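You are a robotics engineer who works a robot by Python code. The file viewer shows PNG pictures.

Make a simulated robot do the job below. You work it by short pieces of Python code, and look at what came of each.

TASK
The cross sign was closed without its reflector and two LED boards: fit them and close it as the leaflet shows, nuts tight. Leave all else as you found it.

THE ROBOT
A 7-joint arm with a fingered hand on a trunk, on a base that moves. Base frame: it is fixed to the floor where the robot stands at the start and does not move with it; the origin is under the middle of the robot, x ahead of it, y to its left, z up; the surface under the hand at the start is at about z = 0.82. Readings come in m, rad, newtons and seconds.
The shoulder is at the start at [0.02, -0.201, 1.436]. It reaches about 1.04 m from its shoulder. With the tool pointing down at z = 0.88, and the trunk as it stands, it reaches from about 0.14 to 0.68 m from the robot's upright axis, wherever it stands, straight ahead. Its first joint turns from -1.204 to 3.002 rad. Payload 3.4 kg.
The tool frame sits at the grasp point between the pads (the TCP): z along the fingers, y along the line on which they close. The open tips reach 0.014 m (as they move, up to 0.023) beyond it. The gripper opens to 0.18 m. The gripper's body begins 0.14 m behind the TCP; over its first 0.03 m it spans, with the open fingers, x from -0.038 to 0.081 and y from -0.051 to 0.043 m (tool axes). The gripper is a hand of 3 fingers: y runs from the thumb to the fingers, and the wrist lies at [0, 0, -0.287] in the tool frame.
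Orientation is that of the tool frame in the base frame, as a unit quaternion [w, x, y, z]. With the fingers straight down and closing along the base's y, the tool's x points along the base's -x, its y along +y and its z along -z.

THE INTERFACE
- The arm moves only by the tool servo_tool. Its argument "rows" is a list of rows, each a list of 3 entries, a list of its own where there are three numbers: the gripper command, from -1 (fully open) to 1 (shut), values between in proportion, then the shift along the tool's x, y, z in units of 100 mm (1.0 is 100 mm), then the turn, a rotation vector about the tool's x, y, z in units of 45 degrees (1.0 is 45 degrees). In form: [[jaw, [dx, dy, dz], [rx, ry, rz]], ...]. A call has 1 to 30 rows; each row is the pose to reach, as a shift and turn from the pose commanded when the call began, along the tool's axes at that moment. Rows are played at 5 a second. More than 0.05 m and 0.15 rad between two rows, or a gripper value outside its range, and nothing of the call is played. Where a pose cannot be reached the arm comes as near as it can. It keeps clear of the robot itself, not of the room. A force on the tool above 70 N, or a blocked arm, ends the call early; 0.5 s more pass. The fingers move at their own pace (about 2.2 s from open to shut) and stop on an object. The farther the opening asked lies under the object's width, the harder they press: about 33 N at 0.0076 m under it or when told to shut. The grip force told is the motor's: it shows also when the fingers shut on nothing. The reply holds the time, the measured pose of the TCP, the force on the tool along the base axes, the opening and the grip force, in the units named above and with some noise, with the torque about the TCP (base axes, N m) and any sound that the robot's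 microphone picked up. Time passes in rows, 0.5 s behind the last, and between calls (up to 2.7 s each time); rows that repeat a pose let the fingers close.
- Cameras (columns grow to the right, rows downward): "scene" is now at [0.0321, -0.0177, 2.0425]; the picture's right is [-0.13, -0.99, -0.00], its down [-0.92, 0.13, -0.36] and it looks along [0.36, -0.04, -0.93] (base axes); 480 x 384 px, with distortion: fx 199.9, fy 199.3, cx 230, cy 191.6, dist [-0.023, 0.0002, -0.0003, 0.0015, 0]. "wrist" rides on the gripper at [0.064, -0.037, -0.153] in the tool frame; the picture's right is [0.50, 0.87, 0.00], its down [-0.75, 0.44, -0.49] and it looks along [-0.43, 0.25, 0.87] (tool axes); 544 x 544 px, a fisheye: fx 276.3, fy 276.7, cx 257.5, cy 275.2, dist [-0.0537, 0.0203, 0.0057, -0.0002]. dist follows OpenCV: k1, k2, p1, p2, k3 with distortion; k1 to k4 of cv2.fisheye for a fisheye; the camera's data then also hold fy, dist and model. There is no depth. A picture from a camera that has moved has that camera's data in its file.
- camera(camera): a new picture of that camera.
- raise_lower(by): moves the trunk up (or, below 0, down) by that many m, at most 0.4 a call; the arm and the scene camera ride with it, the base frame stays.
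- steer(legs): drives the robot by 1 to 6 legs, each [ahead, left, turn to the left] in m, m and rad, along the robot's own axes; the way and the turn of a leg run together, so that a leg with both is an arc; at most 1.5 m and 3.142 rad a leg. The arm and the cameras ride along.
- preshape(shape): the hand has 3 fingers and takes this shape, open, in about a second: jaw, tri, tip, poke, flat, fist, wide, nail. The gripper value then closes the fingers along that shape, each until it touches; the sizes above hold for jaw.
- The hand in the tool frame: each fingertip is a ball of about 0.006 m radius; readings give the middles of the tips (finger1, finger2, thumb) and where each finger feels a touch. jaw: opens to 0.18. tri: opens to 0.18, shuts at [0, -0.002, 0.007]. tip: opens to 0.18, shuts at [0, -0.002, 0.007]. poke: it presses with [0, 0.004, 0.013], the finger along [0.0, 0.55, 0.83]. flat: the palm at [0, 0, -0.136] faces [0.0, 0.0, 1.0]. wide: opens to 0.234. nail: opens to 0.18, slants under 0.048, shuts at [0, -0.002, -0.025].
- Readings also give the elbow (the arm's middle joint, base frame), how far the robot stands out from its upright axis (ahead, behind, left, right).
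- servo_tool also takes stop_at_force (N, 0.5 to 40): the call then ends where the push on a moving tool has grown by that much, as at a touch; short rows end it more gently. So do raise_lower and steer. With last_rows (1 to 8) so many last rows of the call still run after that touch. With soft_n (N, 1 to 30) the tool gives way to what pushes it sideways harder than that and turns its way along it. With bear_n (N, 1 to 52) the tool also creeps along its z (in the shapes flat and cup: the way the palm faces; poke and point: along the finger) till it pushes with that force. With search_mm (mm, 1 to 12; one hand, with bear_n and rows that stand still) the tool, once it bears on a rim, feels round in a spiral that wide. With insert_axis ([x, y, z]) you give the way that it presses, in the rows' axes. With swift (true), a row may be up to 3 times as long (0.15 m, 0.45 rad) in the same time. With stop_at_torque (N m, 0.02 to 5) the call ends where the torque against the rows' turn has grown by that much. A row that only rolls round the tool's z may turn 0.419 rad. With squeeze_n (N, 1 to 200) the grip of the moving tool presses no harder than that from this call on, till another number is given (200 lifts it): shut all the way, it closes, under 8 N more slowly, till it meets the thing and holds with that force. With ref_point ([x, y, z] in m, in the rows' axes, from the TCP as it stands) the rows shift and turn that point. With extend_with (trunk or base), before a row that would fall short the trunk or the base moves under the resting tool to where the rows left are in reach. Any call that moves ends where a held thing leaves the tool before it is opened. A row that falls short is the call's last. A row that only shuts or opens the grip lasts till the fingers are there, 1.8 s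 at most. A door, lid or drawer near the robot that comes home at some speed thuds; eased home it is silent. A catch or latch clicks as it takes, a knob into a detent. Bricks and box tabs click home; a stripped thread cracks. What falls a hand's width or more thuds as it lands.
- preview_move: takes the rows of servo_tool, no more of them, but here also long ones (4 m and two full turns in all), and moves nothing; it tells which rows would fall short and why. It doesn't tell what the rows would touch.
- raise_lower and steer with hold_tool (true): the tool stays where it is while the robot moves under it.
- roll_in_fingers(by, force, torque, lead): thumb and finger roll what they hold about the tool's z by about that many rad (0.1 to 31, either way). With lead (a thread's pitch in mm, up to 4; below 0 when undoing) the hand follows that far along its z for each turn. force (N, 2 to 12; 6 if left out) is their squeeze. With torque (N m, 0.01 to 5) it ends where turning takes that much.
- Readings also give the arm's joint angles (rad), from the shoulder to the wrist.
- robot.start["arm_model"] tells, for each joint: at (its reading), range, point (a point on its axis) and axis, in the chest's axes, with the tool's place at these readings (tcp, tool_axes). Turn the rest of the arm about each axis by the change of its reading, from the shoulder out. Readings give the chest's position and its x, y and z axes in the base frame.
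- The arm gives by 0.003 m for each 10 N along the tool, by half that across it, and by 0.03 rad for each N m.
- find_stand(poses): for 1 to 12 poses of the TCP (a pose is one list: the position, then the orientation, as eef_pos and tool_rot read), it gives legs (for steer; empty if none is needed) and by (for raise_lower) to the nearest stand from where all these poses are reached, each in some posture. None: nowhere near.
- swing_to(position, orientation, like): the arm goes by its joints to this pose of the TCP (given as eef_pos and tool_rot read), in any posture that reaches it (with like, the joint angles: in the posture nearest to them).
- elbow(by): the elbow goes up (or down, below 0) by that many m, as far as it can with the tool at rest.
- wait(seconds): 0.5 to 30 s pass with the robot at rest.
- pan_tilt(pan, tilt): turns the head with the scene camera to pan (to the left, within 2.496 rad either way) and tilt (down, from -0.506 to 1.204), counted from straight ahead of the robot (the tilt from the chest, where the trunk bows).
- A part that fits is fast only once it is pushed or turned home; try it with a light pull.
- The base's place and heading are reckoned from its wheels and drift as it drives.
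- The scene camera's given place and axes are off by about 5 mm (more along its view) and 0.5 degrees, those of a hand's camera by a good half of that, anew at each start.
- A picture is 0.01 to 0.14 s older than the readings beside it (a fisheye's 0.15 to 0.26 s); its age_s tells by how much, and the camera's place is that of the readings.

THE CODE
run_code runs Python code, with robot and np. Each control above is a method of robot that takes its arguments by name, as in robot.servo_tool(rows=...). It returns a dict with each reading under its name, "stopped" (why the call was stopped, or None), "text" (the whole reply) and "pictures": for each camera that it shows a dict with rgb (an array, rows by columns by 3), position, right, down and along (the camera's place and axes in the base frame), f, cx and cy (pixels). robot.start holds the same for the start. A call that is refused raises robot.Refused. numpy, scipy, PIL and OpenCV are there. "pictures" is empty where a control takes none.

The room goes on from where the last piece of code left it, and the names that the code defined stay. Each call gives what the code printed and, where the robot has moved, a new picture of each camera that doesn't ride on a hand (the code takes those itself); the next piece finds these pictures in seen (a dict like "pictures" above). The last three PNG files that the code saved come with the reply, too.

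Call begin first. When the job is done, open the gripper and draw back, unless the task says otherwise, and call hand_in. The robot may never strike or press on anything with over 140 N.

Request:
begin()

```text
The code runs in /workdir/runs/start0.
clock: 0.0
eef_pos: [0.6261, -0.3692, 1.0114]
tool_rot: [0.0, 0.0, 1.0, 0.001]
force: [-0.6, 0.4, 1.0]
ft_torque: [-0.02, -0.03, 0.07]
width: 0.1799
gripper_force: 0.0
shape: jaw
fingertips: [[0.0834, 0.0481, 0.0073], [-0.0829, 0.0479, 0.0066], [0.0009, -0.0959, 0.0068]]
joint angles: [0.883, 0.747, -0.829, 1.457, 1.054, -1.723, -1.087]
elbow: [0.2643, -0.4459, 1.2648]
trunk travel left (down, up): [-0.542, 0.0]
robot x, y, heading: [0.0002, -0.0007, -0.001]
stands out: [0.717, 0.259, 0.242, 0.537]
chest position: [0.0046, -0.0072, 1.4368]
chest axes: [[1.0, 0.0, -0.0021], [0.0, 1.0, 0.0049], [0.0021, -0.0049, 1.0]]
head pan, tilt: [-0.134, 1.201]
at 0 s; pictures: scene
```

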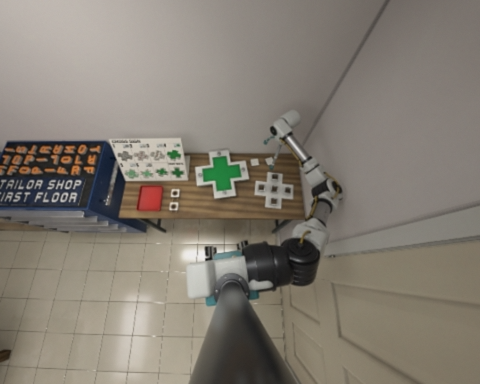

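```python
from PIL import Image
import cv2, json
print(robot.start.keys())
print(robot.start['arm_model'])
p=robot.start['pictures']['scene']
print({k:v for k,v in p.items() if k!='rgb'})
im=Image.fromarray(p['rgb']).crop((90,100,350,260)).resize((1300,800),Image.LANCZOS); im.save('a.png')
r=robot.camera(camera='wrist')
w=r['pictures']['wrist']
print({k:v for k,v in w.items() if k!='rgb'})
Image.fromarray(w['rgb']).resize((1088,1088),Image.LANCZOS).save('b.png')
print(r['text'])
```

```text
dict_keys(['stopped', 'text', 'clock', 'eef_pos', 'tool_rot', 'force', 'ft_torque', 'width', 'gripper_force', 'shape', 'fingertips', 'joint angles', 'elbow', 'trunk travel left (down, up)', 'robot x, y, heading', 'stands out', 'chest position', 'chest axes', 'head pan, tilt', 'pictures', 'arm_model'])
{'at': [0.88366, 0.74735, -0.82955, 1.45752, 1.05348, -1.72212, -1.08647], 'range': [[-1.15192, 2.96706], [-0.40143, 2.56563], [-2.56563, 2.56563], [0.03491, 2.51327], [-2.86234, 2.86234], [-2.00713, 2.00713], [-3.00197, 3.00197]], 'point': [[0.0157, -0.119, 0.0012], [0.0157, -0.194, 0.0016], [0.0813, -0.2727, -0.0516], [0.2606, -0.439, -0.169], [0.3752, -0.4102, -0.1673], [0.6172, -0.3575, -0.1304], [0.6175, -0.358, -0.1854]], 'axis': [[0.0, -1.0, 0.0049], [-0.632, -0.0038, -0.7749], [0.5684, -0.6819, -0.4603], [0.1106, -0.4911, 0.8641], [0.8743, 0.4615, 0.1504], [0.4655, -0.885, 0.0098], [0.0043, -0.0087, -1.0]], 'slides': [False, False, False, False, False, False, False], 'tcp': [0.6185, -0.36, -0.4176], 'tool_axes': [[-1.0, 0.0001, -0.0043], [0.0001, 1.0, -0.0087], [0.0043, -0.0087, -1.0]]}
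{'position': array([ 0.0321, -0.0177,  2.0425]), 'right': array([-0.1344, -0.9909, -0.0044]), 'down': array([-0.9247,  0.127 , -0.359 ]), 'along': array([ 0.3563, -0.0441, -0.9333]), 'f': 199.9, 'cx': 230.0, 'cy': 191.6, 'fy': 199.3, 'dist': array([-0.023 ,  0.0002, -0.0003,  0.0015,  0.    ]), 'model': 'radial', 'age_s': 0.014}
{'position': array([ 0.5611, -0.4065,  1.1639]), 'right': array([-4.992e-01,  8.665e-01,  3.000e-04]), 'down': array([0.754 , 0.4343, 0.4929]), 'along': array([ 0.4269,  0.2463, -0.8701]), 'f': 276.3, 'cx': 257.5, 'cy': 275.2, 'fy': 276.7, 'dist': array([-0.0537,  0.0203,  0.0057, -0.0002]), 'model': 'fisheye', 'age_s': 0.228}
taken
at 0 s; pictures: a.png, b.png
```

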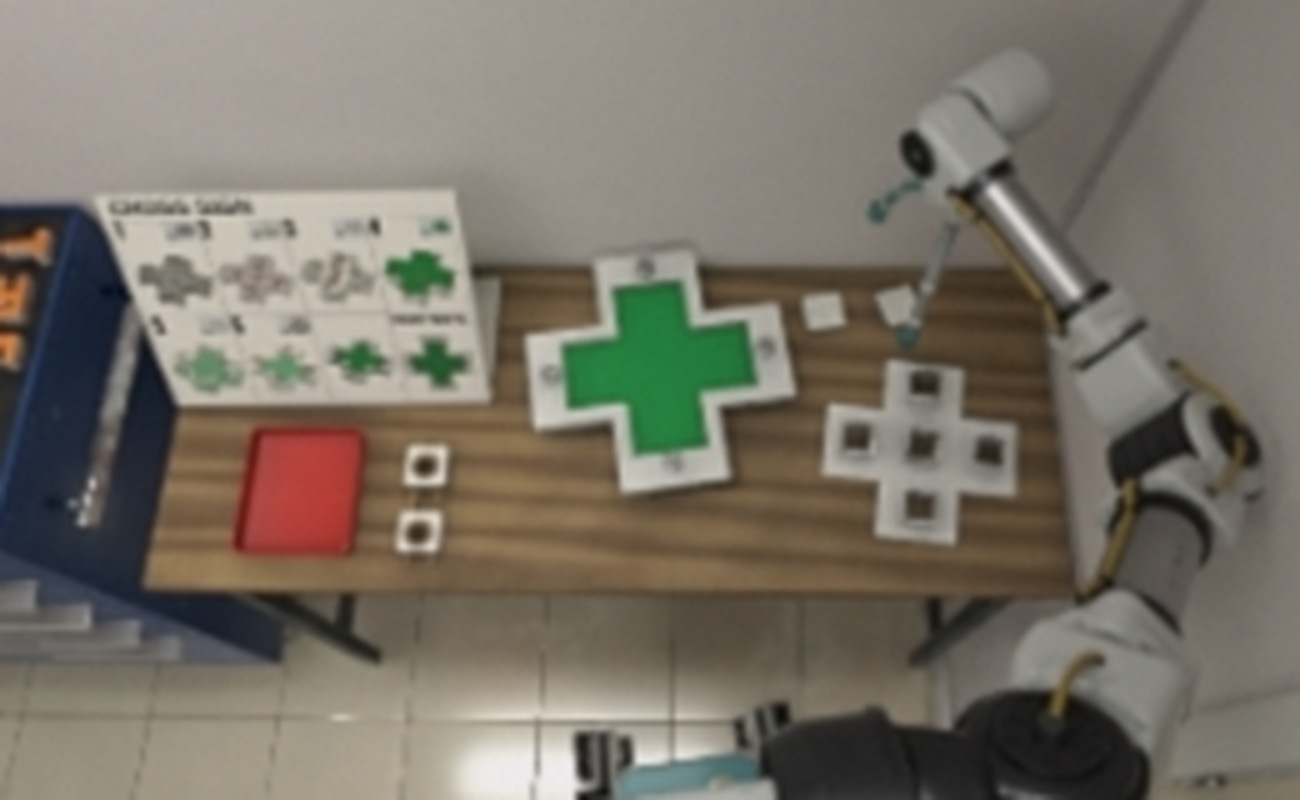

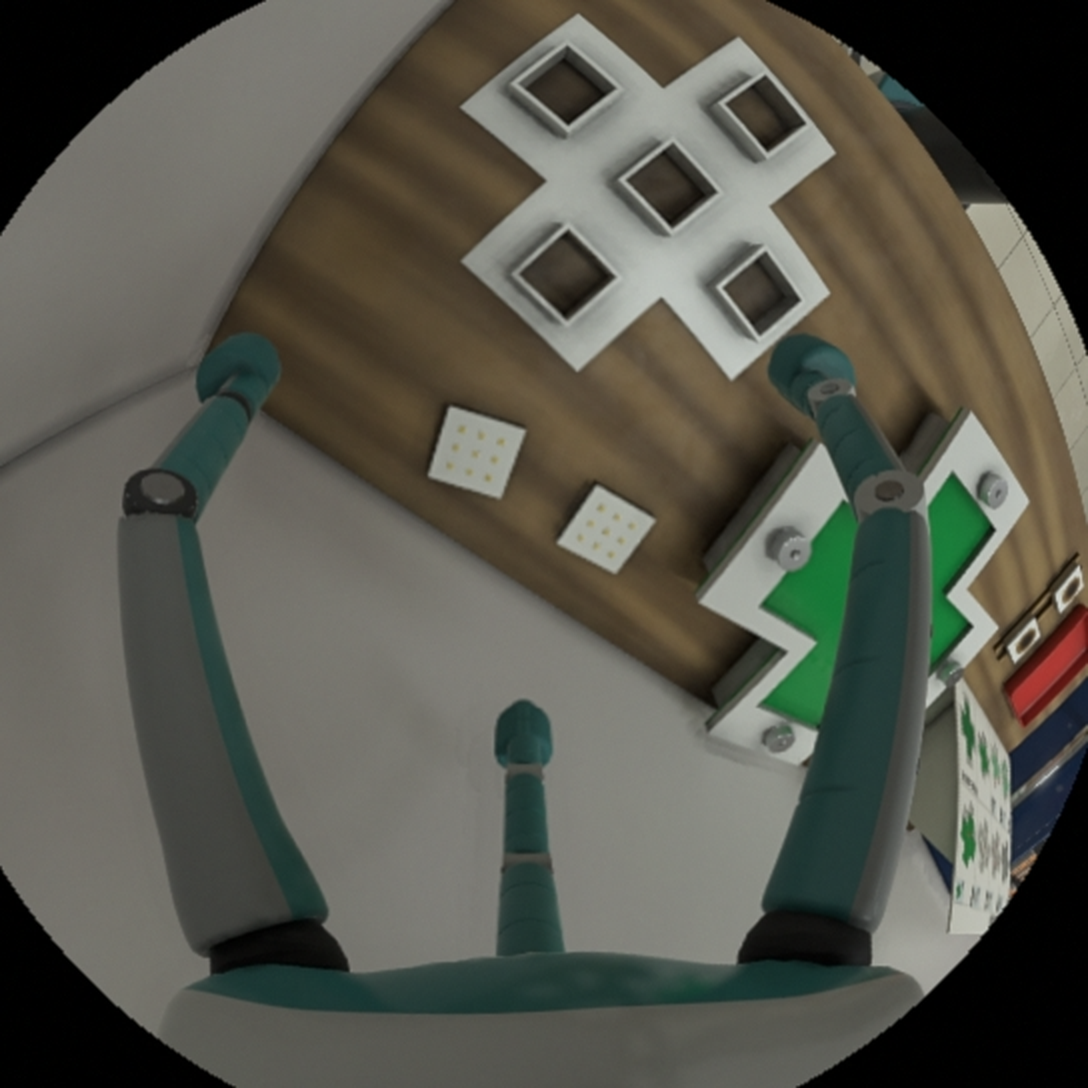

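```python
from scipy.spatial.transform import Rotation as Rot
import time, pickle
def Kmat(p): return np.array([[p['f'],0,p['cx']],[0,p.get('fy',p['f']),p['cy']],[0,0,1.]])
def camR(p):
    R=np.array([p['right'],p['down'],p['along']],float)
    U,S,Vt=np.linalg.svd(R); return U@Vt
def proj(p,P):
    P=np.atleast_2d(np.asarray(P,float)); c=(P-p['position'])@camR(p).T
    d=p['dist']
    if p['model']=='fisheye':
        r=np.hypot(c[:,0],c[:,1]); th=np.arctan2(r,c[:,2])
        td=th*(1+d[0]*th**2+d[1]*th**4+d[2]*th**6+d[3]*th**8)
        s=td/np.maximum(r,1e-12); x=c[:,0]*s; y=c[:,1]*s
    else:
        x0=c[:,0]/c[:,2]; y0=c[:,1]/c[:,2]; r2=x0**2+y0**2
        k=1+d[0]*r2+d[1]*r2**2+d[4]*r2**3
        x=x0*k+2*d[2]*x0*y0+d[3]*(r2+2*x0**2); y=y0*k+d[2]*(r2+2*y0**2)+2*d[3]*x0*y0
    return np.stack([p['f']*x+p['cx'],p['fy']*y+p['cy']],1)
def ray(p,uv):
    uv=np.atleast_2d(np.asarray(uv,float)); d=p['dist']
    if p['model']=='fisheye':
        x=(uv[:,0]-p['cx'])/p['f']; y=(uv[:,1]-p['cy'])/p['fy']; td=np.hypot(x,y); th=td.copy()
        for i in range(20):
            f=th*(1+d[0]*th**2+d[1]*th**4+d[2]*th**6+d[3]*th**8)-td
            th-=f/(1+3*d[0]*th**2+5*d[1]*th**4+7*d[2]*th**6+9*d[3]*th**8)
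        s=np.sin(th)/np.maximum(td,1e-12); c=np.stack([x*s,y*s,np.cos(th)],1)
    else:
        n=cv2.undistortPoints(uv.reshape(-1,1,2),Kmat(p),np.array(d)).reshape(-1,2)
        c=np.c_[n,np.ones(len(n))]; c/=np.linalg.norm(c,axis=1,keepdims=True)
    return c@camR(p)
def onz(p,uv,z):
    r=ray(p,uv); t=(z-p['position'][2])/r[:,2]; return p['position']+r*t[:,None]
def tri(obs):
    A=np.zeros((3,3));b=np.zeros(3)
    for p,uv in obs:
        r=ray(p,uv)[0]; M=np.eye(3)-np.outer(r,r); A+=M; b+=M@p['position']
    X=np.linalg.solve(A,b)
    return X,[np.round(proj(p,X)[0]-uv,1) for p,uv in obs]
def top(p,cx,cy,z,half=(0.15,0.15),ppm=3000,grid=0.02,name=None,marks=()):
    # top view: up = +x, left = +y
    H=int(2*half[0]*ppm);W=int(2*half[1]*ppm)
    xs=cx+half[0]-(np.arange(H)+.5)/ppm; ys=cy+half[1]-(np.arange(W)+.5)/ppm
    X,Y=np.meshgrid(xs,ys,indexing='ij')
    uv=proj(p,np.stack([X.ravel(),Y.ravel(),np.full(X.size,z)],1)).astype(np.float32)
    im=cv2.remap(p['rgb'],uv[:,0].reshape(H,W),uv[:,1].reshape(H,W),cv2.INTER_CUBIC)
    im=np.ascontiguousarray(im)
    if grid:
        ov=im.copy()
        for x in np.arange(np.ceil((cx-half[0])/grid)*grid,cx+half[0],grid):
            v=int(round((cx+half[0]-x)*ppm-.5)); cv2.line(ov,(0,v),(W,v),(0,255,255),1); cv2.putText(im,'%.3f'%x,(2,v-2),0,0.4,(255,255,0),1);cv2.putText(ov,'%.3f'%x,(2,v-2),0,0.4,(255,255,0),1)
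        for y in np.arange(np.ceil((cy-half[1])/grid)*grid,cy+half[1],grid):
            u=int(round((cy+half[1]-y)*ppm-.5)); cv2.line(ov,(u,0),(u,H),(0,255,255),1); cv2.putText(im,'%.3f'%y,(u+2,12),0,0.4,(255,255,0),1);cv2.putText(ov,'%.3f'%y,(u+2,12),0,0.4,(255,255,0),1)
        im=cv2.addWeighted(im,0.75,ov,0.25,0)
    for m in marks:
        cv2.drawMarker(im,(int(round((cy+half[1]-m[1])*ppm-.5)),int(round((cx+half[0]-m[0])*ppm-.5))),(255,0,0),cv2.MARKER_CROSS,14,1)
    if name: Image.fromarray(im).save(name)
    return im
s0=robot.start['pictures']['scene']; w0=w
top(s0,0.55,0.05,0.82,half=(0.3,0.7),ppm=1000,grid=0.1,name='a.png')
top(w0,0.58,-0.25,0.82,half=(0.22,0.3),ppm=2000,grid=0.05,name='b.png')
```

```text
at 0 s; pictures: a.png, b.png
```

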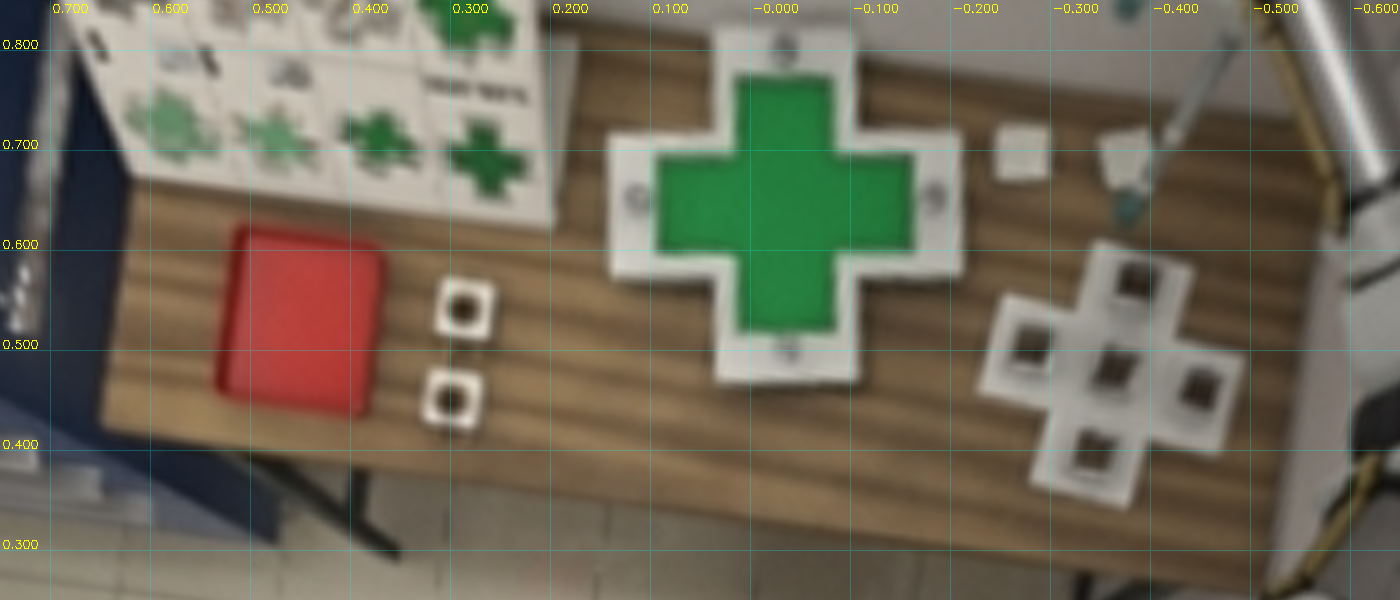

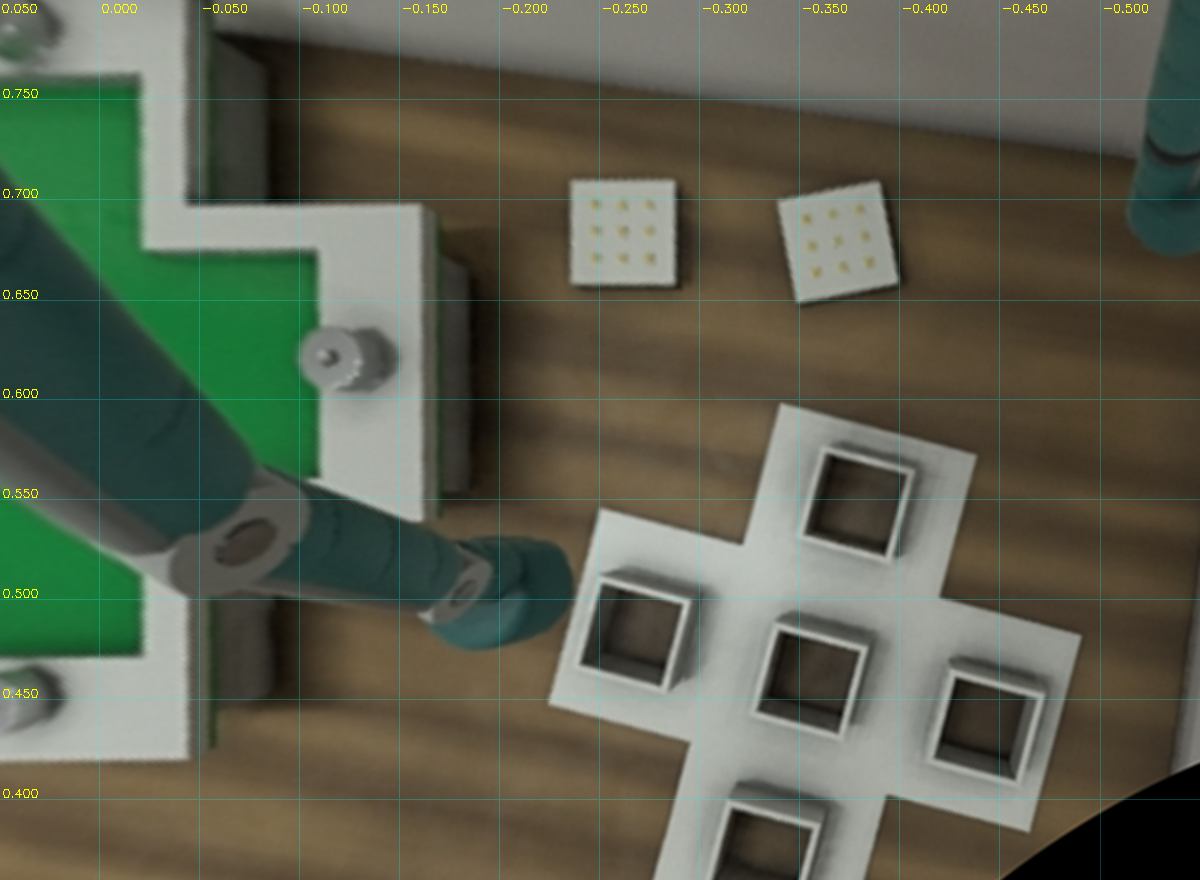

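```python
def q2R(q): return Rot.from_quat([q[1],q[2],q[3],q[0]]).as_matrix()
def R2q(R):
    q=Rot.from_matrix(R).as_quat(); return [float(q[3]),float(q[0]),float(q[1]),float(q[2])]
RD=np.diag([-1.,1,-1])
def Rz(deg): return Rot.from_euler('z',deg,degrees=True).as_matrix()
def Rdown(deg): return Rz(deg)@RD
class S: pass
S.last=robot.start; S.jaw=-1.0
S.cp=np.array(robot.start['eef_pos']); S.cR=q2R(robot.start['tool_rot'])
def upd(r,sync=False):
    S.last=r
    if sync: S.cp=np.array(r['eef_pos']); S.cR=q2R(r['tool_rot'])
    return r
def yaw_of(R): 
    return np.degrees(np.arctan2(-R[1,0],-R[0,0]))
def brief(r=None):
    r=r or S.last
    R=q2R(r['tool_rot'])
    print('t=%.0f'%r['clock'],'pos',np.round(r['eef_pos'],4),'yaw %.1f'%yaw_of(R),'z',np.round(R[:,2],3),'F',r['force'],'T',r['ft_torque'],'w',r['width'],'gf',r['gripper_force'],'stop',r['stopped'], 'snd' , r.get('sound',''))
def mkrows(p,R,jaw,step=0.04,rstep=0.13,hold=0,p0=None,R0=None):
    p0=S.cp if p0 is None else p0; R0=S.cR if R0 is None else R0
    d=R0.T@(np.asarray(p,float)-p0); rv=Rot.from_matrix(R0.T@R).as_rotvec()
    n=int(max(1,np.ceil(np.linalg.norm(d)/step),np.ceil(np.linalg.norm(rv)/rstep)))
    rows=[[float(jaw),(d*10*i/n).tolist(),(rv/(np.pi/4)*i/n).tolist()] for i in range(1,n+1)]
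    return rows+[rows[-1]]*hold
def preview(p,R):
    rows=mkrows(p,R,S.jaw,step=0.1,rstep=0.3)
    print(robot.preview_move(rows=rows)['text'])
preview([0.45,0.3,1.1],Rdown(0))
preview([0.45,0.3,1.1],Rdown(-30))
print(robot.find_stand(poses=[[0.45,0.3,1.1]+R2q(Rdown(0))])['text'])
```

```text
every row is in reach
fingertips at the last pose, as now bent (base frame): [[0.364, 0.349, 1.093], [0.53, 0.349, 1.093], [0.447, 0.205, 1.093]]
every row is in reach
fingertips at the last pose, as now bent (base frame): [[0.399, 0.384, 1.093], [0.543, 0.301, 1.093], [0.399, 0.217, 1.093]]
legs: [[0.0, 0.075, 0.0]]
by: 0.0
at 0 s; pictures: scene
```

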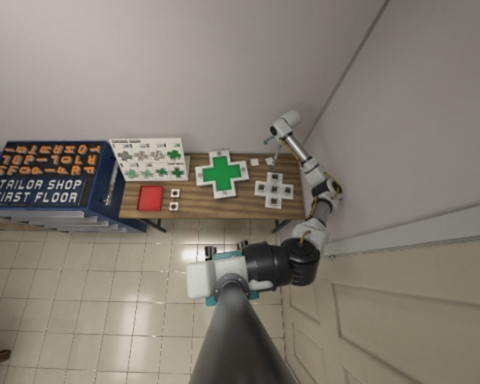

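```python
def go(p=None,R=None,jaw=None,step=0.04,rstep=0.13,hold=0,quiet=False,**kw):
    p=S.cp.copy() if p is None else np.asarray(p,float); R=S.cR.copy() if R is None else R
    if jaw is not None: S.jaw=jaw
    while True:
        rows=mkrows(p,R,S.jaw,step,rstep,0)
        part=len(rows)+hold>30
        if part: rows=rows[:min(30,len(rows)-1)]
        else: rows=rows+[rows[-1]]*hold
        r=robot.servo_tool(rows=rows,**kw)
        if r['stopped'] or 'bear_n' in kw or 'soft_n' in kw:
            upd(r,True); break
        l=rows[-1]; S.cp=S.cp+S.cR@np.array(l[1])/10; S.cR=S.cR@Rot.from_rotvec(np.array(l[2])*np.pi/4).as_matrix(); upd(r)
        if not part: break
    if not quiet: brief(r)
    return r
PICS={}
def snap(name,save=None,scale=2,wait=True,rot=False):
    if wait: upd(robot.wait(seconds=0.5))
    r=robot.camera(camera='wrist'); p=dict(r['pictures']['wrist'])
    p['eef']=np.array(S.last['eef_pos']); p['R']=q2R(S.last['tool_rot']); p['tips']=np.array(S.last['fingertips']); p['base']=S.last['robot x, y, heading']
    PICS[name]=p
    if save:
        im=Image.fromarray(p['rgb']).resize((544*scale,544*scale),Image.LANCZOS)
        if rot: im=im.rotate(180)
        im.save(save)
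    return p
r=go([0.55,-0.3,1.1],Rdown(0))
r=go([0.55,-0.1,1.1],Rdown(0))
snap('sign1','a.png')
r=go([0.48,0.25,1.1],Rdown(0))
print(r['text'])
snap('leaf1','b.png',rot=True)
```

```text
t=2 pos [ 0.5889 -0.3231  1.0556] yaw 0.5 z [ 0.006  0.002 -1.   ] F [0.2, 0.1, 0.8] T [0.01, 0.0, -0.01] w 0.1799 gf 0.1 stop stopped in row 4: the arm was blocked; the commanded pose is now the measured one snd 
t=3 pos [ 0.5897 -0.3167  1.0537] yaw 0.3 z [-0.     0.006 -1.   ] F [0.5, -0.4, -0.8] T [0.12, -0.07, -0.03] w 0.1799 gf 0.0 stop stopped in row 2: the arm was blocked (forearm on something outside); the commanded pose is now the measured one snd 
t=5 pos [ 0.587  -0.3056  1.0543] yaw 0.5 z [ 0.002  0.004 -1.   ] F [-0.1, 0.0, -0.6] T [0.07, 0.05, 0.03] w 0.1799 gf 0.1 stop stopped in row 2: the arm was blocked; the commanded pose is now the measured one snd 
clock: 4.7
eef_pos: [0.587, -0.3056, 1.0543]
tool_rot: [0.001, -0.004, 1.0, 0.002]
force: [-0.1, 0.0, -0.6]
ft_torque: [0.07, 0.05, 0.03]
width: 0.1799
gripper_force: 0.1
shape: jaw
fingertips: [[0.0834, 0.0481, 0.0073], [-0.0829, 0.0479, 0.0066], [0.0009, -0.0959, 0.0068]]
joint angles: [0.836, 0.75, -0.763, 1.73, 1.079, -1.868, -0.89]
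elbow: [0.2579, -0.4465, 1.2563]
joints allow a turn about the tool's z of: [4.014, -2.094]
the forearm leant on something, up to 17 N
trunk travel left (down, up): [-0.542, 0.0]
robot x, y, heading: [0.0007, 0.0012, 0.003]
stands out: [0.678, 0.259, 0.242, 0.54]
chest position: [0.0039, -0.0066, 1.4364]
chest axes: [[1.0, 0.0008, -0.002], [-0.0008, 1.0, 0.0045], [0.002, -0.0045, 1.0]]
head pan, tilt: [-0.134, 1.201]
hardest press of base, trunk or arm so far: 42 N
stops so far: 3
stopped in row 2: the arm was blocked; the commanded pose is now the measured one
at 5 s; hardest press of base, trunk or arm so far: 42 N; pictures: scene, a.png, b.png
```

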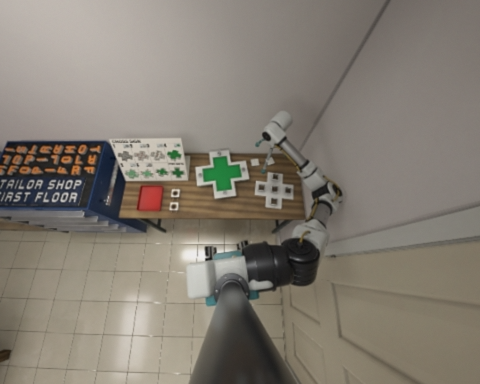

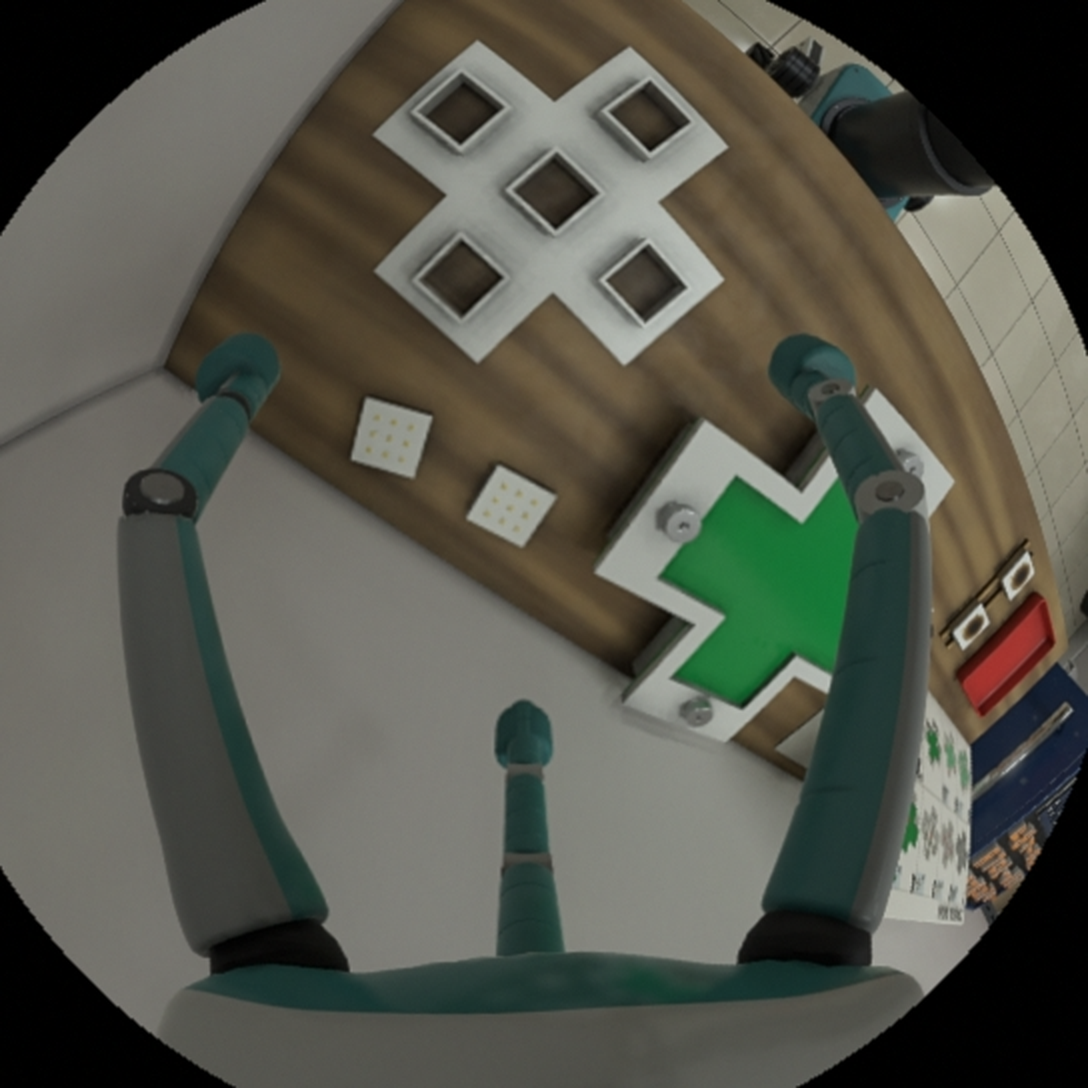

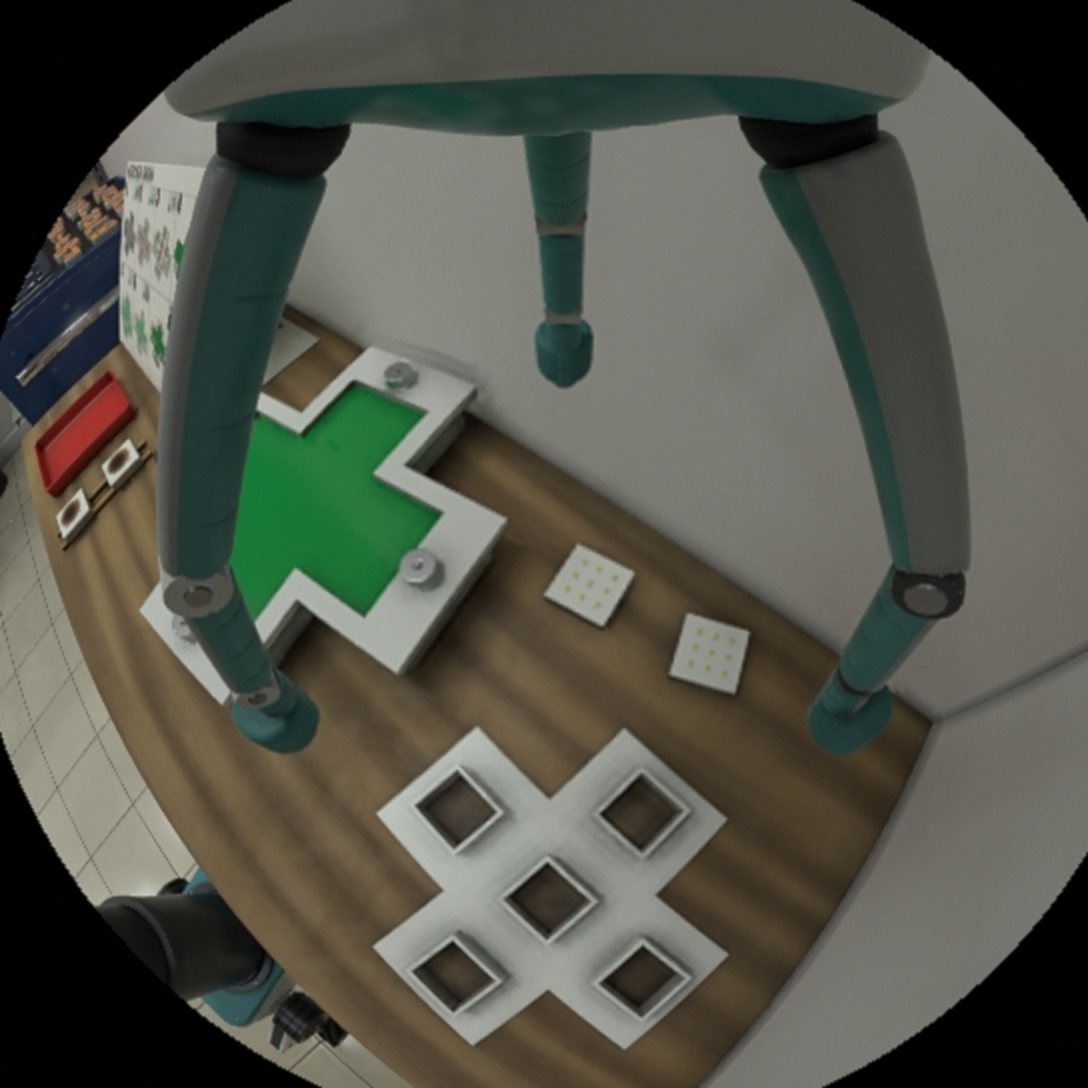

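```python
class Stop(Exception): pass
_go=go
def go(*a,ok=False,**k):
    r=_go(*a,**k)
    t=r['text']
    if 'leant' in t or 'fell short' in t or 'short' in t: print('NOTE:',[l for l in t.split('\n') if 'leant' in l or 'short' in l])
    if r['stopped'] and not ok: raise Stop(r['text'])
    return r
r=upd(robot.steer(legs=[[0,0.27,0]]),True); print(r['text'])
```

```text
clock: 8.0
eef_pos: [0.5876, -0.03, 1.0565]
tool_rot: [0.001, -0.004, 1.0, -0.001]
force: [0.2, -0.5, -0.4]
ft_torque: [-0.02, 0.03, 0.04]
width: 0.1799
gripper_force: 0.1
shape: jaw
fingertips: [[0.0834, 0.0481, 0.0073], [-0.0829, 0.0479, 0.0066], [0.0009, -0.0959, 0.0068]]
joint angles: [0.836, 0.752, -0.761, 1.726, 1.079, -1.866, -0.895]
elbow: [0.2551, -0.1782, 1.2561]
trunk travel left (down, up): [-0.542, 0.0]
robot x, y, heading: [0.0028, 0.2684, 0.004]
stands out: [0.678, 0.272, 0.262, 0.531]
chest position: [0.0048, 0.2753, 1.435]
chest axes: [[1.0, 0.0003, -0.0018], [-0.0003, 1.0, -0.0034], [0.0018, 0.0034, 1.0]]
head pan, tilt: [-0.134, 1.199]
hardest press of base, trunk or arm so far: 42 N
stops so far: 3
at 8 s; hardest press of base, trunk or arm so far: 42 N; pictures: scene
```

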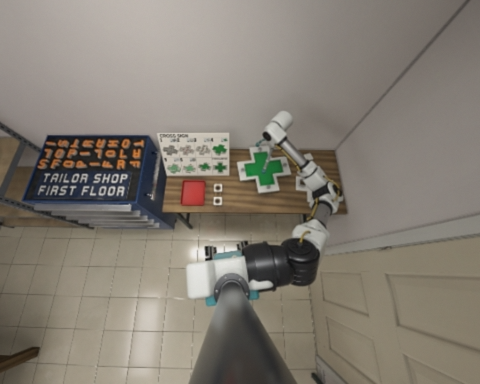

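```python
snap('sign2','a.png',rot=True)
r=go([0.53,0.1,1.06],Rdown(0))
r=go([0.53,0.36,1.04],Rdown(-25))
snap('leaf1','b.png',rot=True)
print(r['text'])
```

```text
t=11 pos [0.5305 0.0984 1.0628] yaw -0.1 z [ 0.002  0.006 -1.   ] F [-0.5, 0.6, -0.3] T [0.02, 0.0, 0.01] w 0.1799 gf 0.0 stop None snd 
t=14 pos [0.5285 0.3549 1.0414] yaw -24.8 z [-0.003  0.003 -1.   ] F [0.0, -1.2, 0.3] T [0.01, -0.05, -0.02] w 0.1799 gf 0.0 stop None snd 
clock: 13.9
eef_pos: [0.5285, 0.3549, 1.0414]
tool_rot: [-0.002, 0.215, 0.977, 0.001]
force: [0.0, -1.2, 0.3]
ft_torque: [0.01, -0.05, -0.02]
width: 0.1799
gripper_force: 0.0
shape: jaw
fingertips: [[0.0834, 0.0481, 0.0073], [-0.0829, 0.0479, 0.0066], [0.0009, -0.0959, 0.0068]]
joint angles: [1.115, 0.188, -1.316, 1.684, 1.138, -1.766, 0.258]
elbow: [0.3699, 0.0265, 1.2746]
joints allow a turn about the tool's z of: [2.793, -3.316]
trunk travel left (down, up): [-0.542, 0.0]
robot x, y, heading: [-0.0021, 0.2717, 0.0]
stands out: [0.631, 0.272, 0.261, 0.311]
chest position: [0.0067, 0.2678, 1.4362]
chest axes: [[1.0, 0.0003, -0.0023], [-0.0003, 1.0, 0.0022], [0.0023, -0.0022, 1.0]]
head pan, tilt: [-0.134, 1.201]
hardest press of base, trunk or arm so far: 42 N
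stops so far: 3
at 14 s; hardest press of base, trunk or arm so far: 42 N; pictures: scene, a.png, b.png
```

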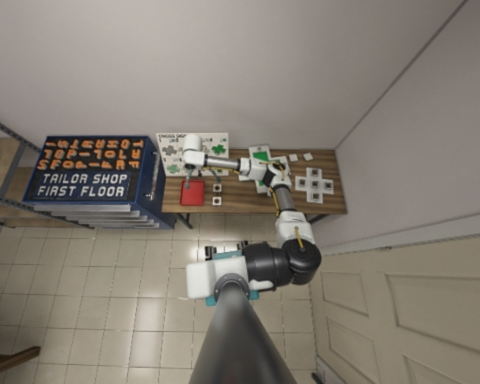

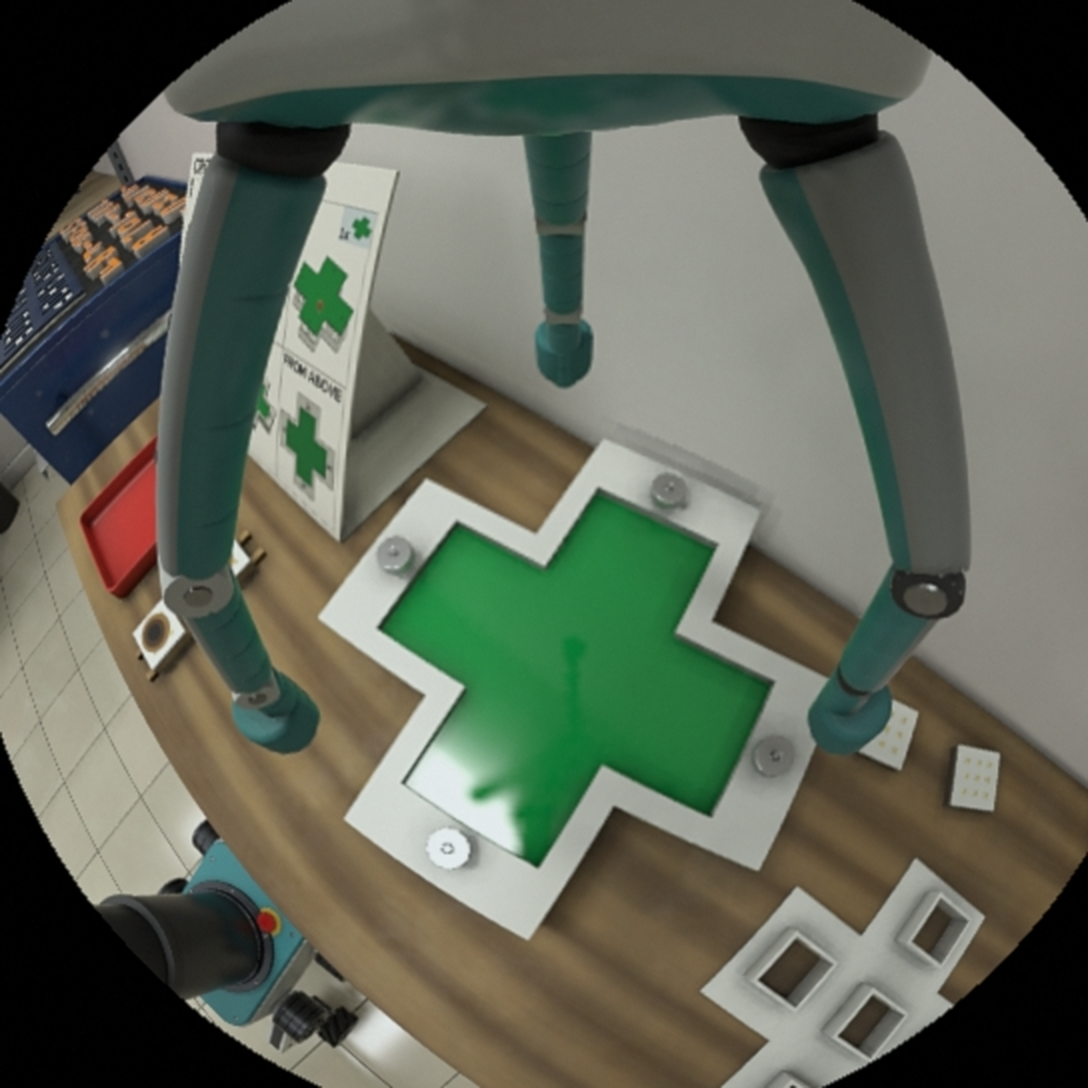

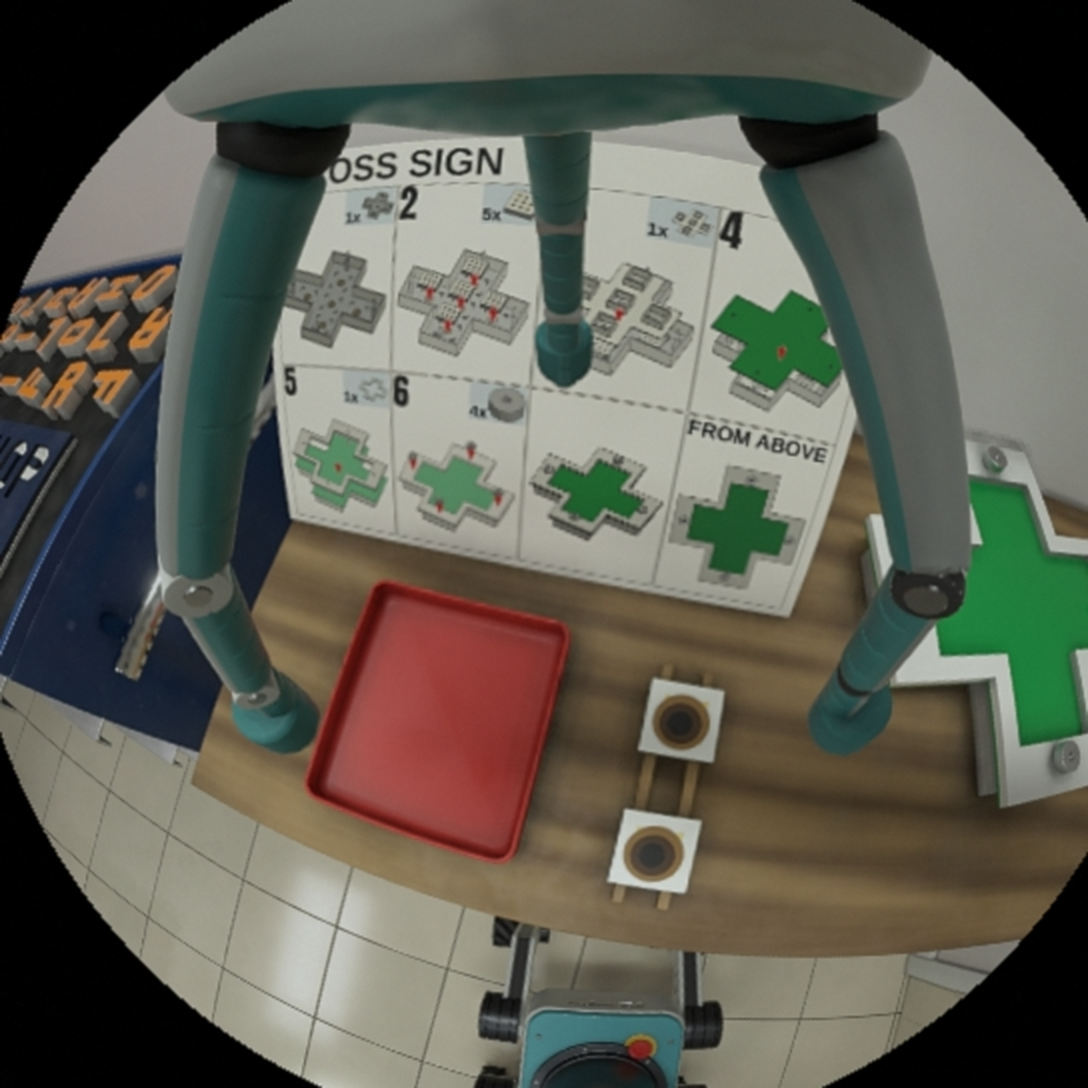

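```python
def uvr(u,v,scale=2): # from a 180-rotated, scaled picture to raw pixel
    return np.array([543-((u+.5)/scale-.5),543-((v+.5)/scale-.5)])
def uvn(u,v,scale=2): return np.array([(u+.5)/scale-.5,(v+.5)/scale-.5])
L=PICS['leaf1'];G=PICS['sign2']
print(tri([(L,uvr(790,616)),(G,uvr(341,541))]))
print(onz(L,uvr(292,520),0.82),onz(L,uvr(790,616),0.82))
sc=seen['scene']
print(tri([(G,uvr(398,170)),(s0,np.array([90+455/5,100+190/5]))]))
Image.fromarray(L['rgb']).rotate(180).crop((130,60,440,320)).resize((1240,1040),Image.LANCZOS).save('a.png')
Image.fromarray(L['rgb']).rotate(180).crop((280,320,400,470)).resize((840,1050),Image.LANCZOS).save('b.png')
```

```text
(array([0.60761622, 0.20052366, 0.83130086]), [array([0. , 0.2]), array([ 0.1, -0.2])])
[[0.6619847  0.61781401 0.82      ]] [[0.61189623 0.1959147  0.82      ]]
(array([0.75023361, 0.17232613, 1.09446088]), [array([-3.9,  3.4]), array([-0.3,  1.1])])
at 14 s; hardest press of base, trunk or arm so far: 42 N; pictures: a.png, b.png
```

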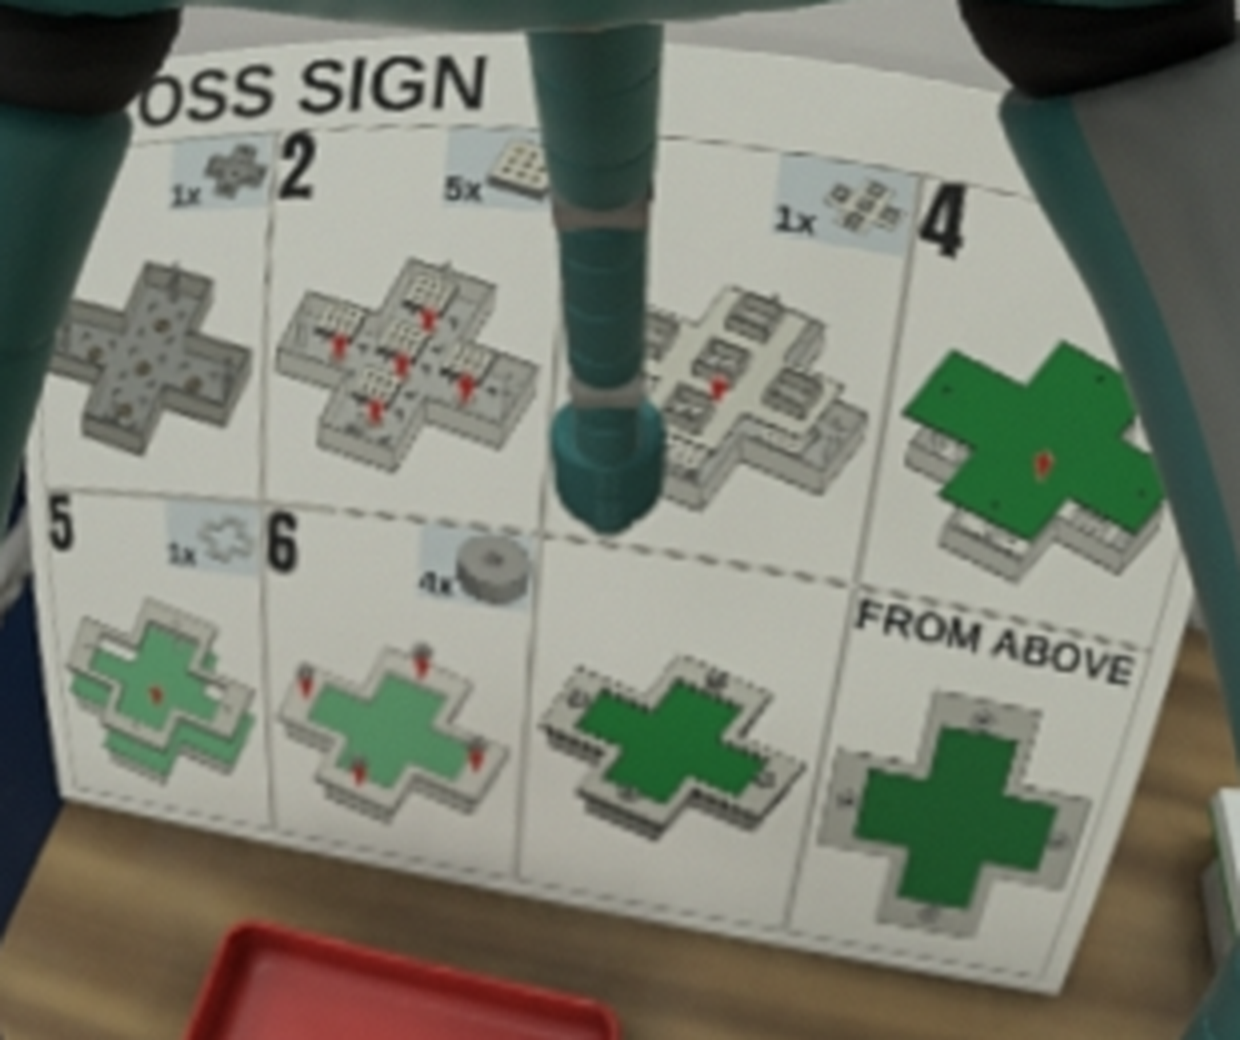

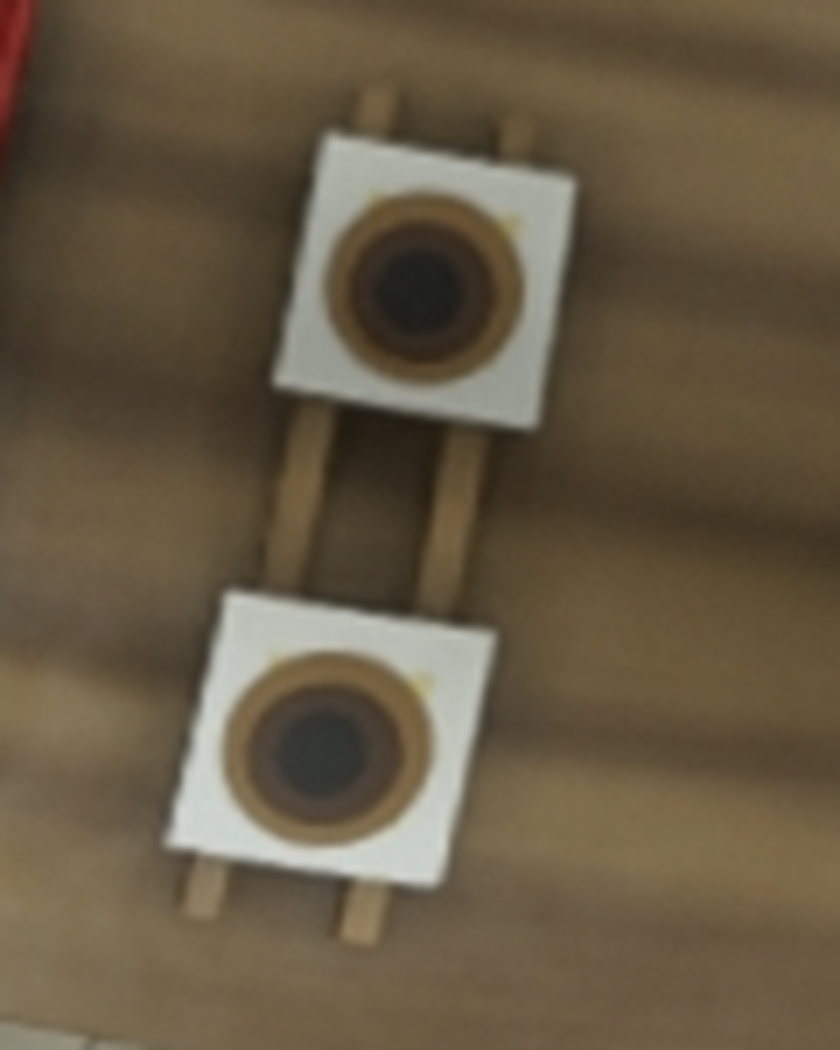

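```python
# leaflet plane from feature '4x'? use corner of panel 4 label and bottom corners
A=np.array([0.609,0.199,0.828]);B=np.array([0.658,0.612,0.828])
X,e=tri([(L,uvr(782,352)),(G,uvr(320,305))]);print(X,e)
n=np.cross(B-A,X-A);n/=np.linalg.norm(n);n*=-np.sign(n[0]);print(n)
LN,LA=n,A
CAMT=np.array([0.064,-0.037,-0.153])
def Ry(d): return Rot.from_euler('y',d,degrees=True).as_matrix()
def Rx(d): return Rot.from_euler('x',d,degrees=True).as_matrix()
R=Rz(-7)@Ry(-35)@Rdown(-30)
print(R[:,2])
for y in (0.47,):
    p=np.array([0.60,y,1.0])
    tips=p+np.array(S.last['fingertips'])@R.T
    print((tips-A)@n,(p+R@CAMT-A)@n,p+R@CAMT)
    preview(p,R)
```

```text
[0.70570888 0.24754139 0.99258336] [array([0. , 0.1]), array([ 0. , -0.1])]
[-0.87056978  0.10328794  0.48108196]
[ 0.56930108 -0.06990138 -0.81915204]
[0.1330296  0.07031593 0.13431629] 0.28848947024403 [0.45278675 0.48803225 1.08292827]
every row is in reach
fingertips at the last pose, as now bent (base frame): [[0.574, 0.553, 0.969], [0.681, 0.456, 1.051], [0.554, 0.388, 0.969]]
at 14 s; hardest press of base, trunk or arm so far: 42 N; pictures: scene
```

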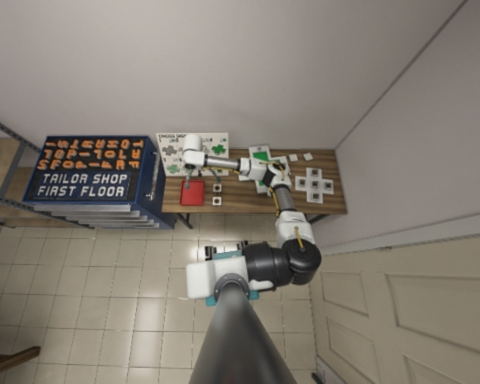

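```python
R=Rz(-7)@Ry(-48)@Rdown(-30)
p=np.array([0.665,0.46,1.01])
tips=p+np.array(S.last['fingertips'])@R.T
print((tips-A)@n,(p+R@CAMT-A)@n,p+R@CAMT)
go([0.58,0.42,1.03],R)
go(p,R,step=0.025)
P=snap('leaf2','a.png',rot=True)
def planeview(p,O,ex,ey,W,H,ppm,name):
    U,V=np.meshgrid(np.arange(int(W*ppm))/ppm,np.arange(int(H*ppm))/ppm)
    pts=O+U.reshape(-1,1)*ex+V.reshape(-1,1)*ey
    uv=proj(p,pts).astype(np.float32)
    im=cv2.remap(p['rgb'],uv[:,0].reshape(U.shape),uv[:,1].reshape(U.shape),cv2.INTER_CUBIC)
    Image.fromarray(im).save(name)
ex=(A-B)/np.linalg.norm(A-B); ey=np.cross(ex,n); ey*=-np.sign(ey[2])
planeview(P,B-ey*0.3,ex,ey,0.43,0.3,3200,'b.png')
```

```text
[0.06939599 0.03740454 0.0706031 ] 0.23162901050242132 [0.50304393 0.47984244 1.05743954]
t=16 pos [0.5787 0.4165 1.0317] yaw -48.0 z [ 0.738 -0.088 -0.669] F [-0.2, -0.1, -0.1] T [0.03, 0.02, 0.02] w 0.1799 gf 0.1 stop None snd 
t=18 pos [0.6641 0.4579 1.0114] yaw -48.0 z [ 0.738 -0.088 -0.669] F [-0.4, -0.4, 0.3] T [0.01, 0.0, 0.0] w 0.1799 gf 0.0 stop None snd
at 19 s; hardest press of base, trunk or arm so far: 42 N; pictures: scene, a.png, b.png
```

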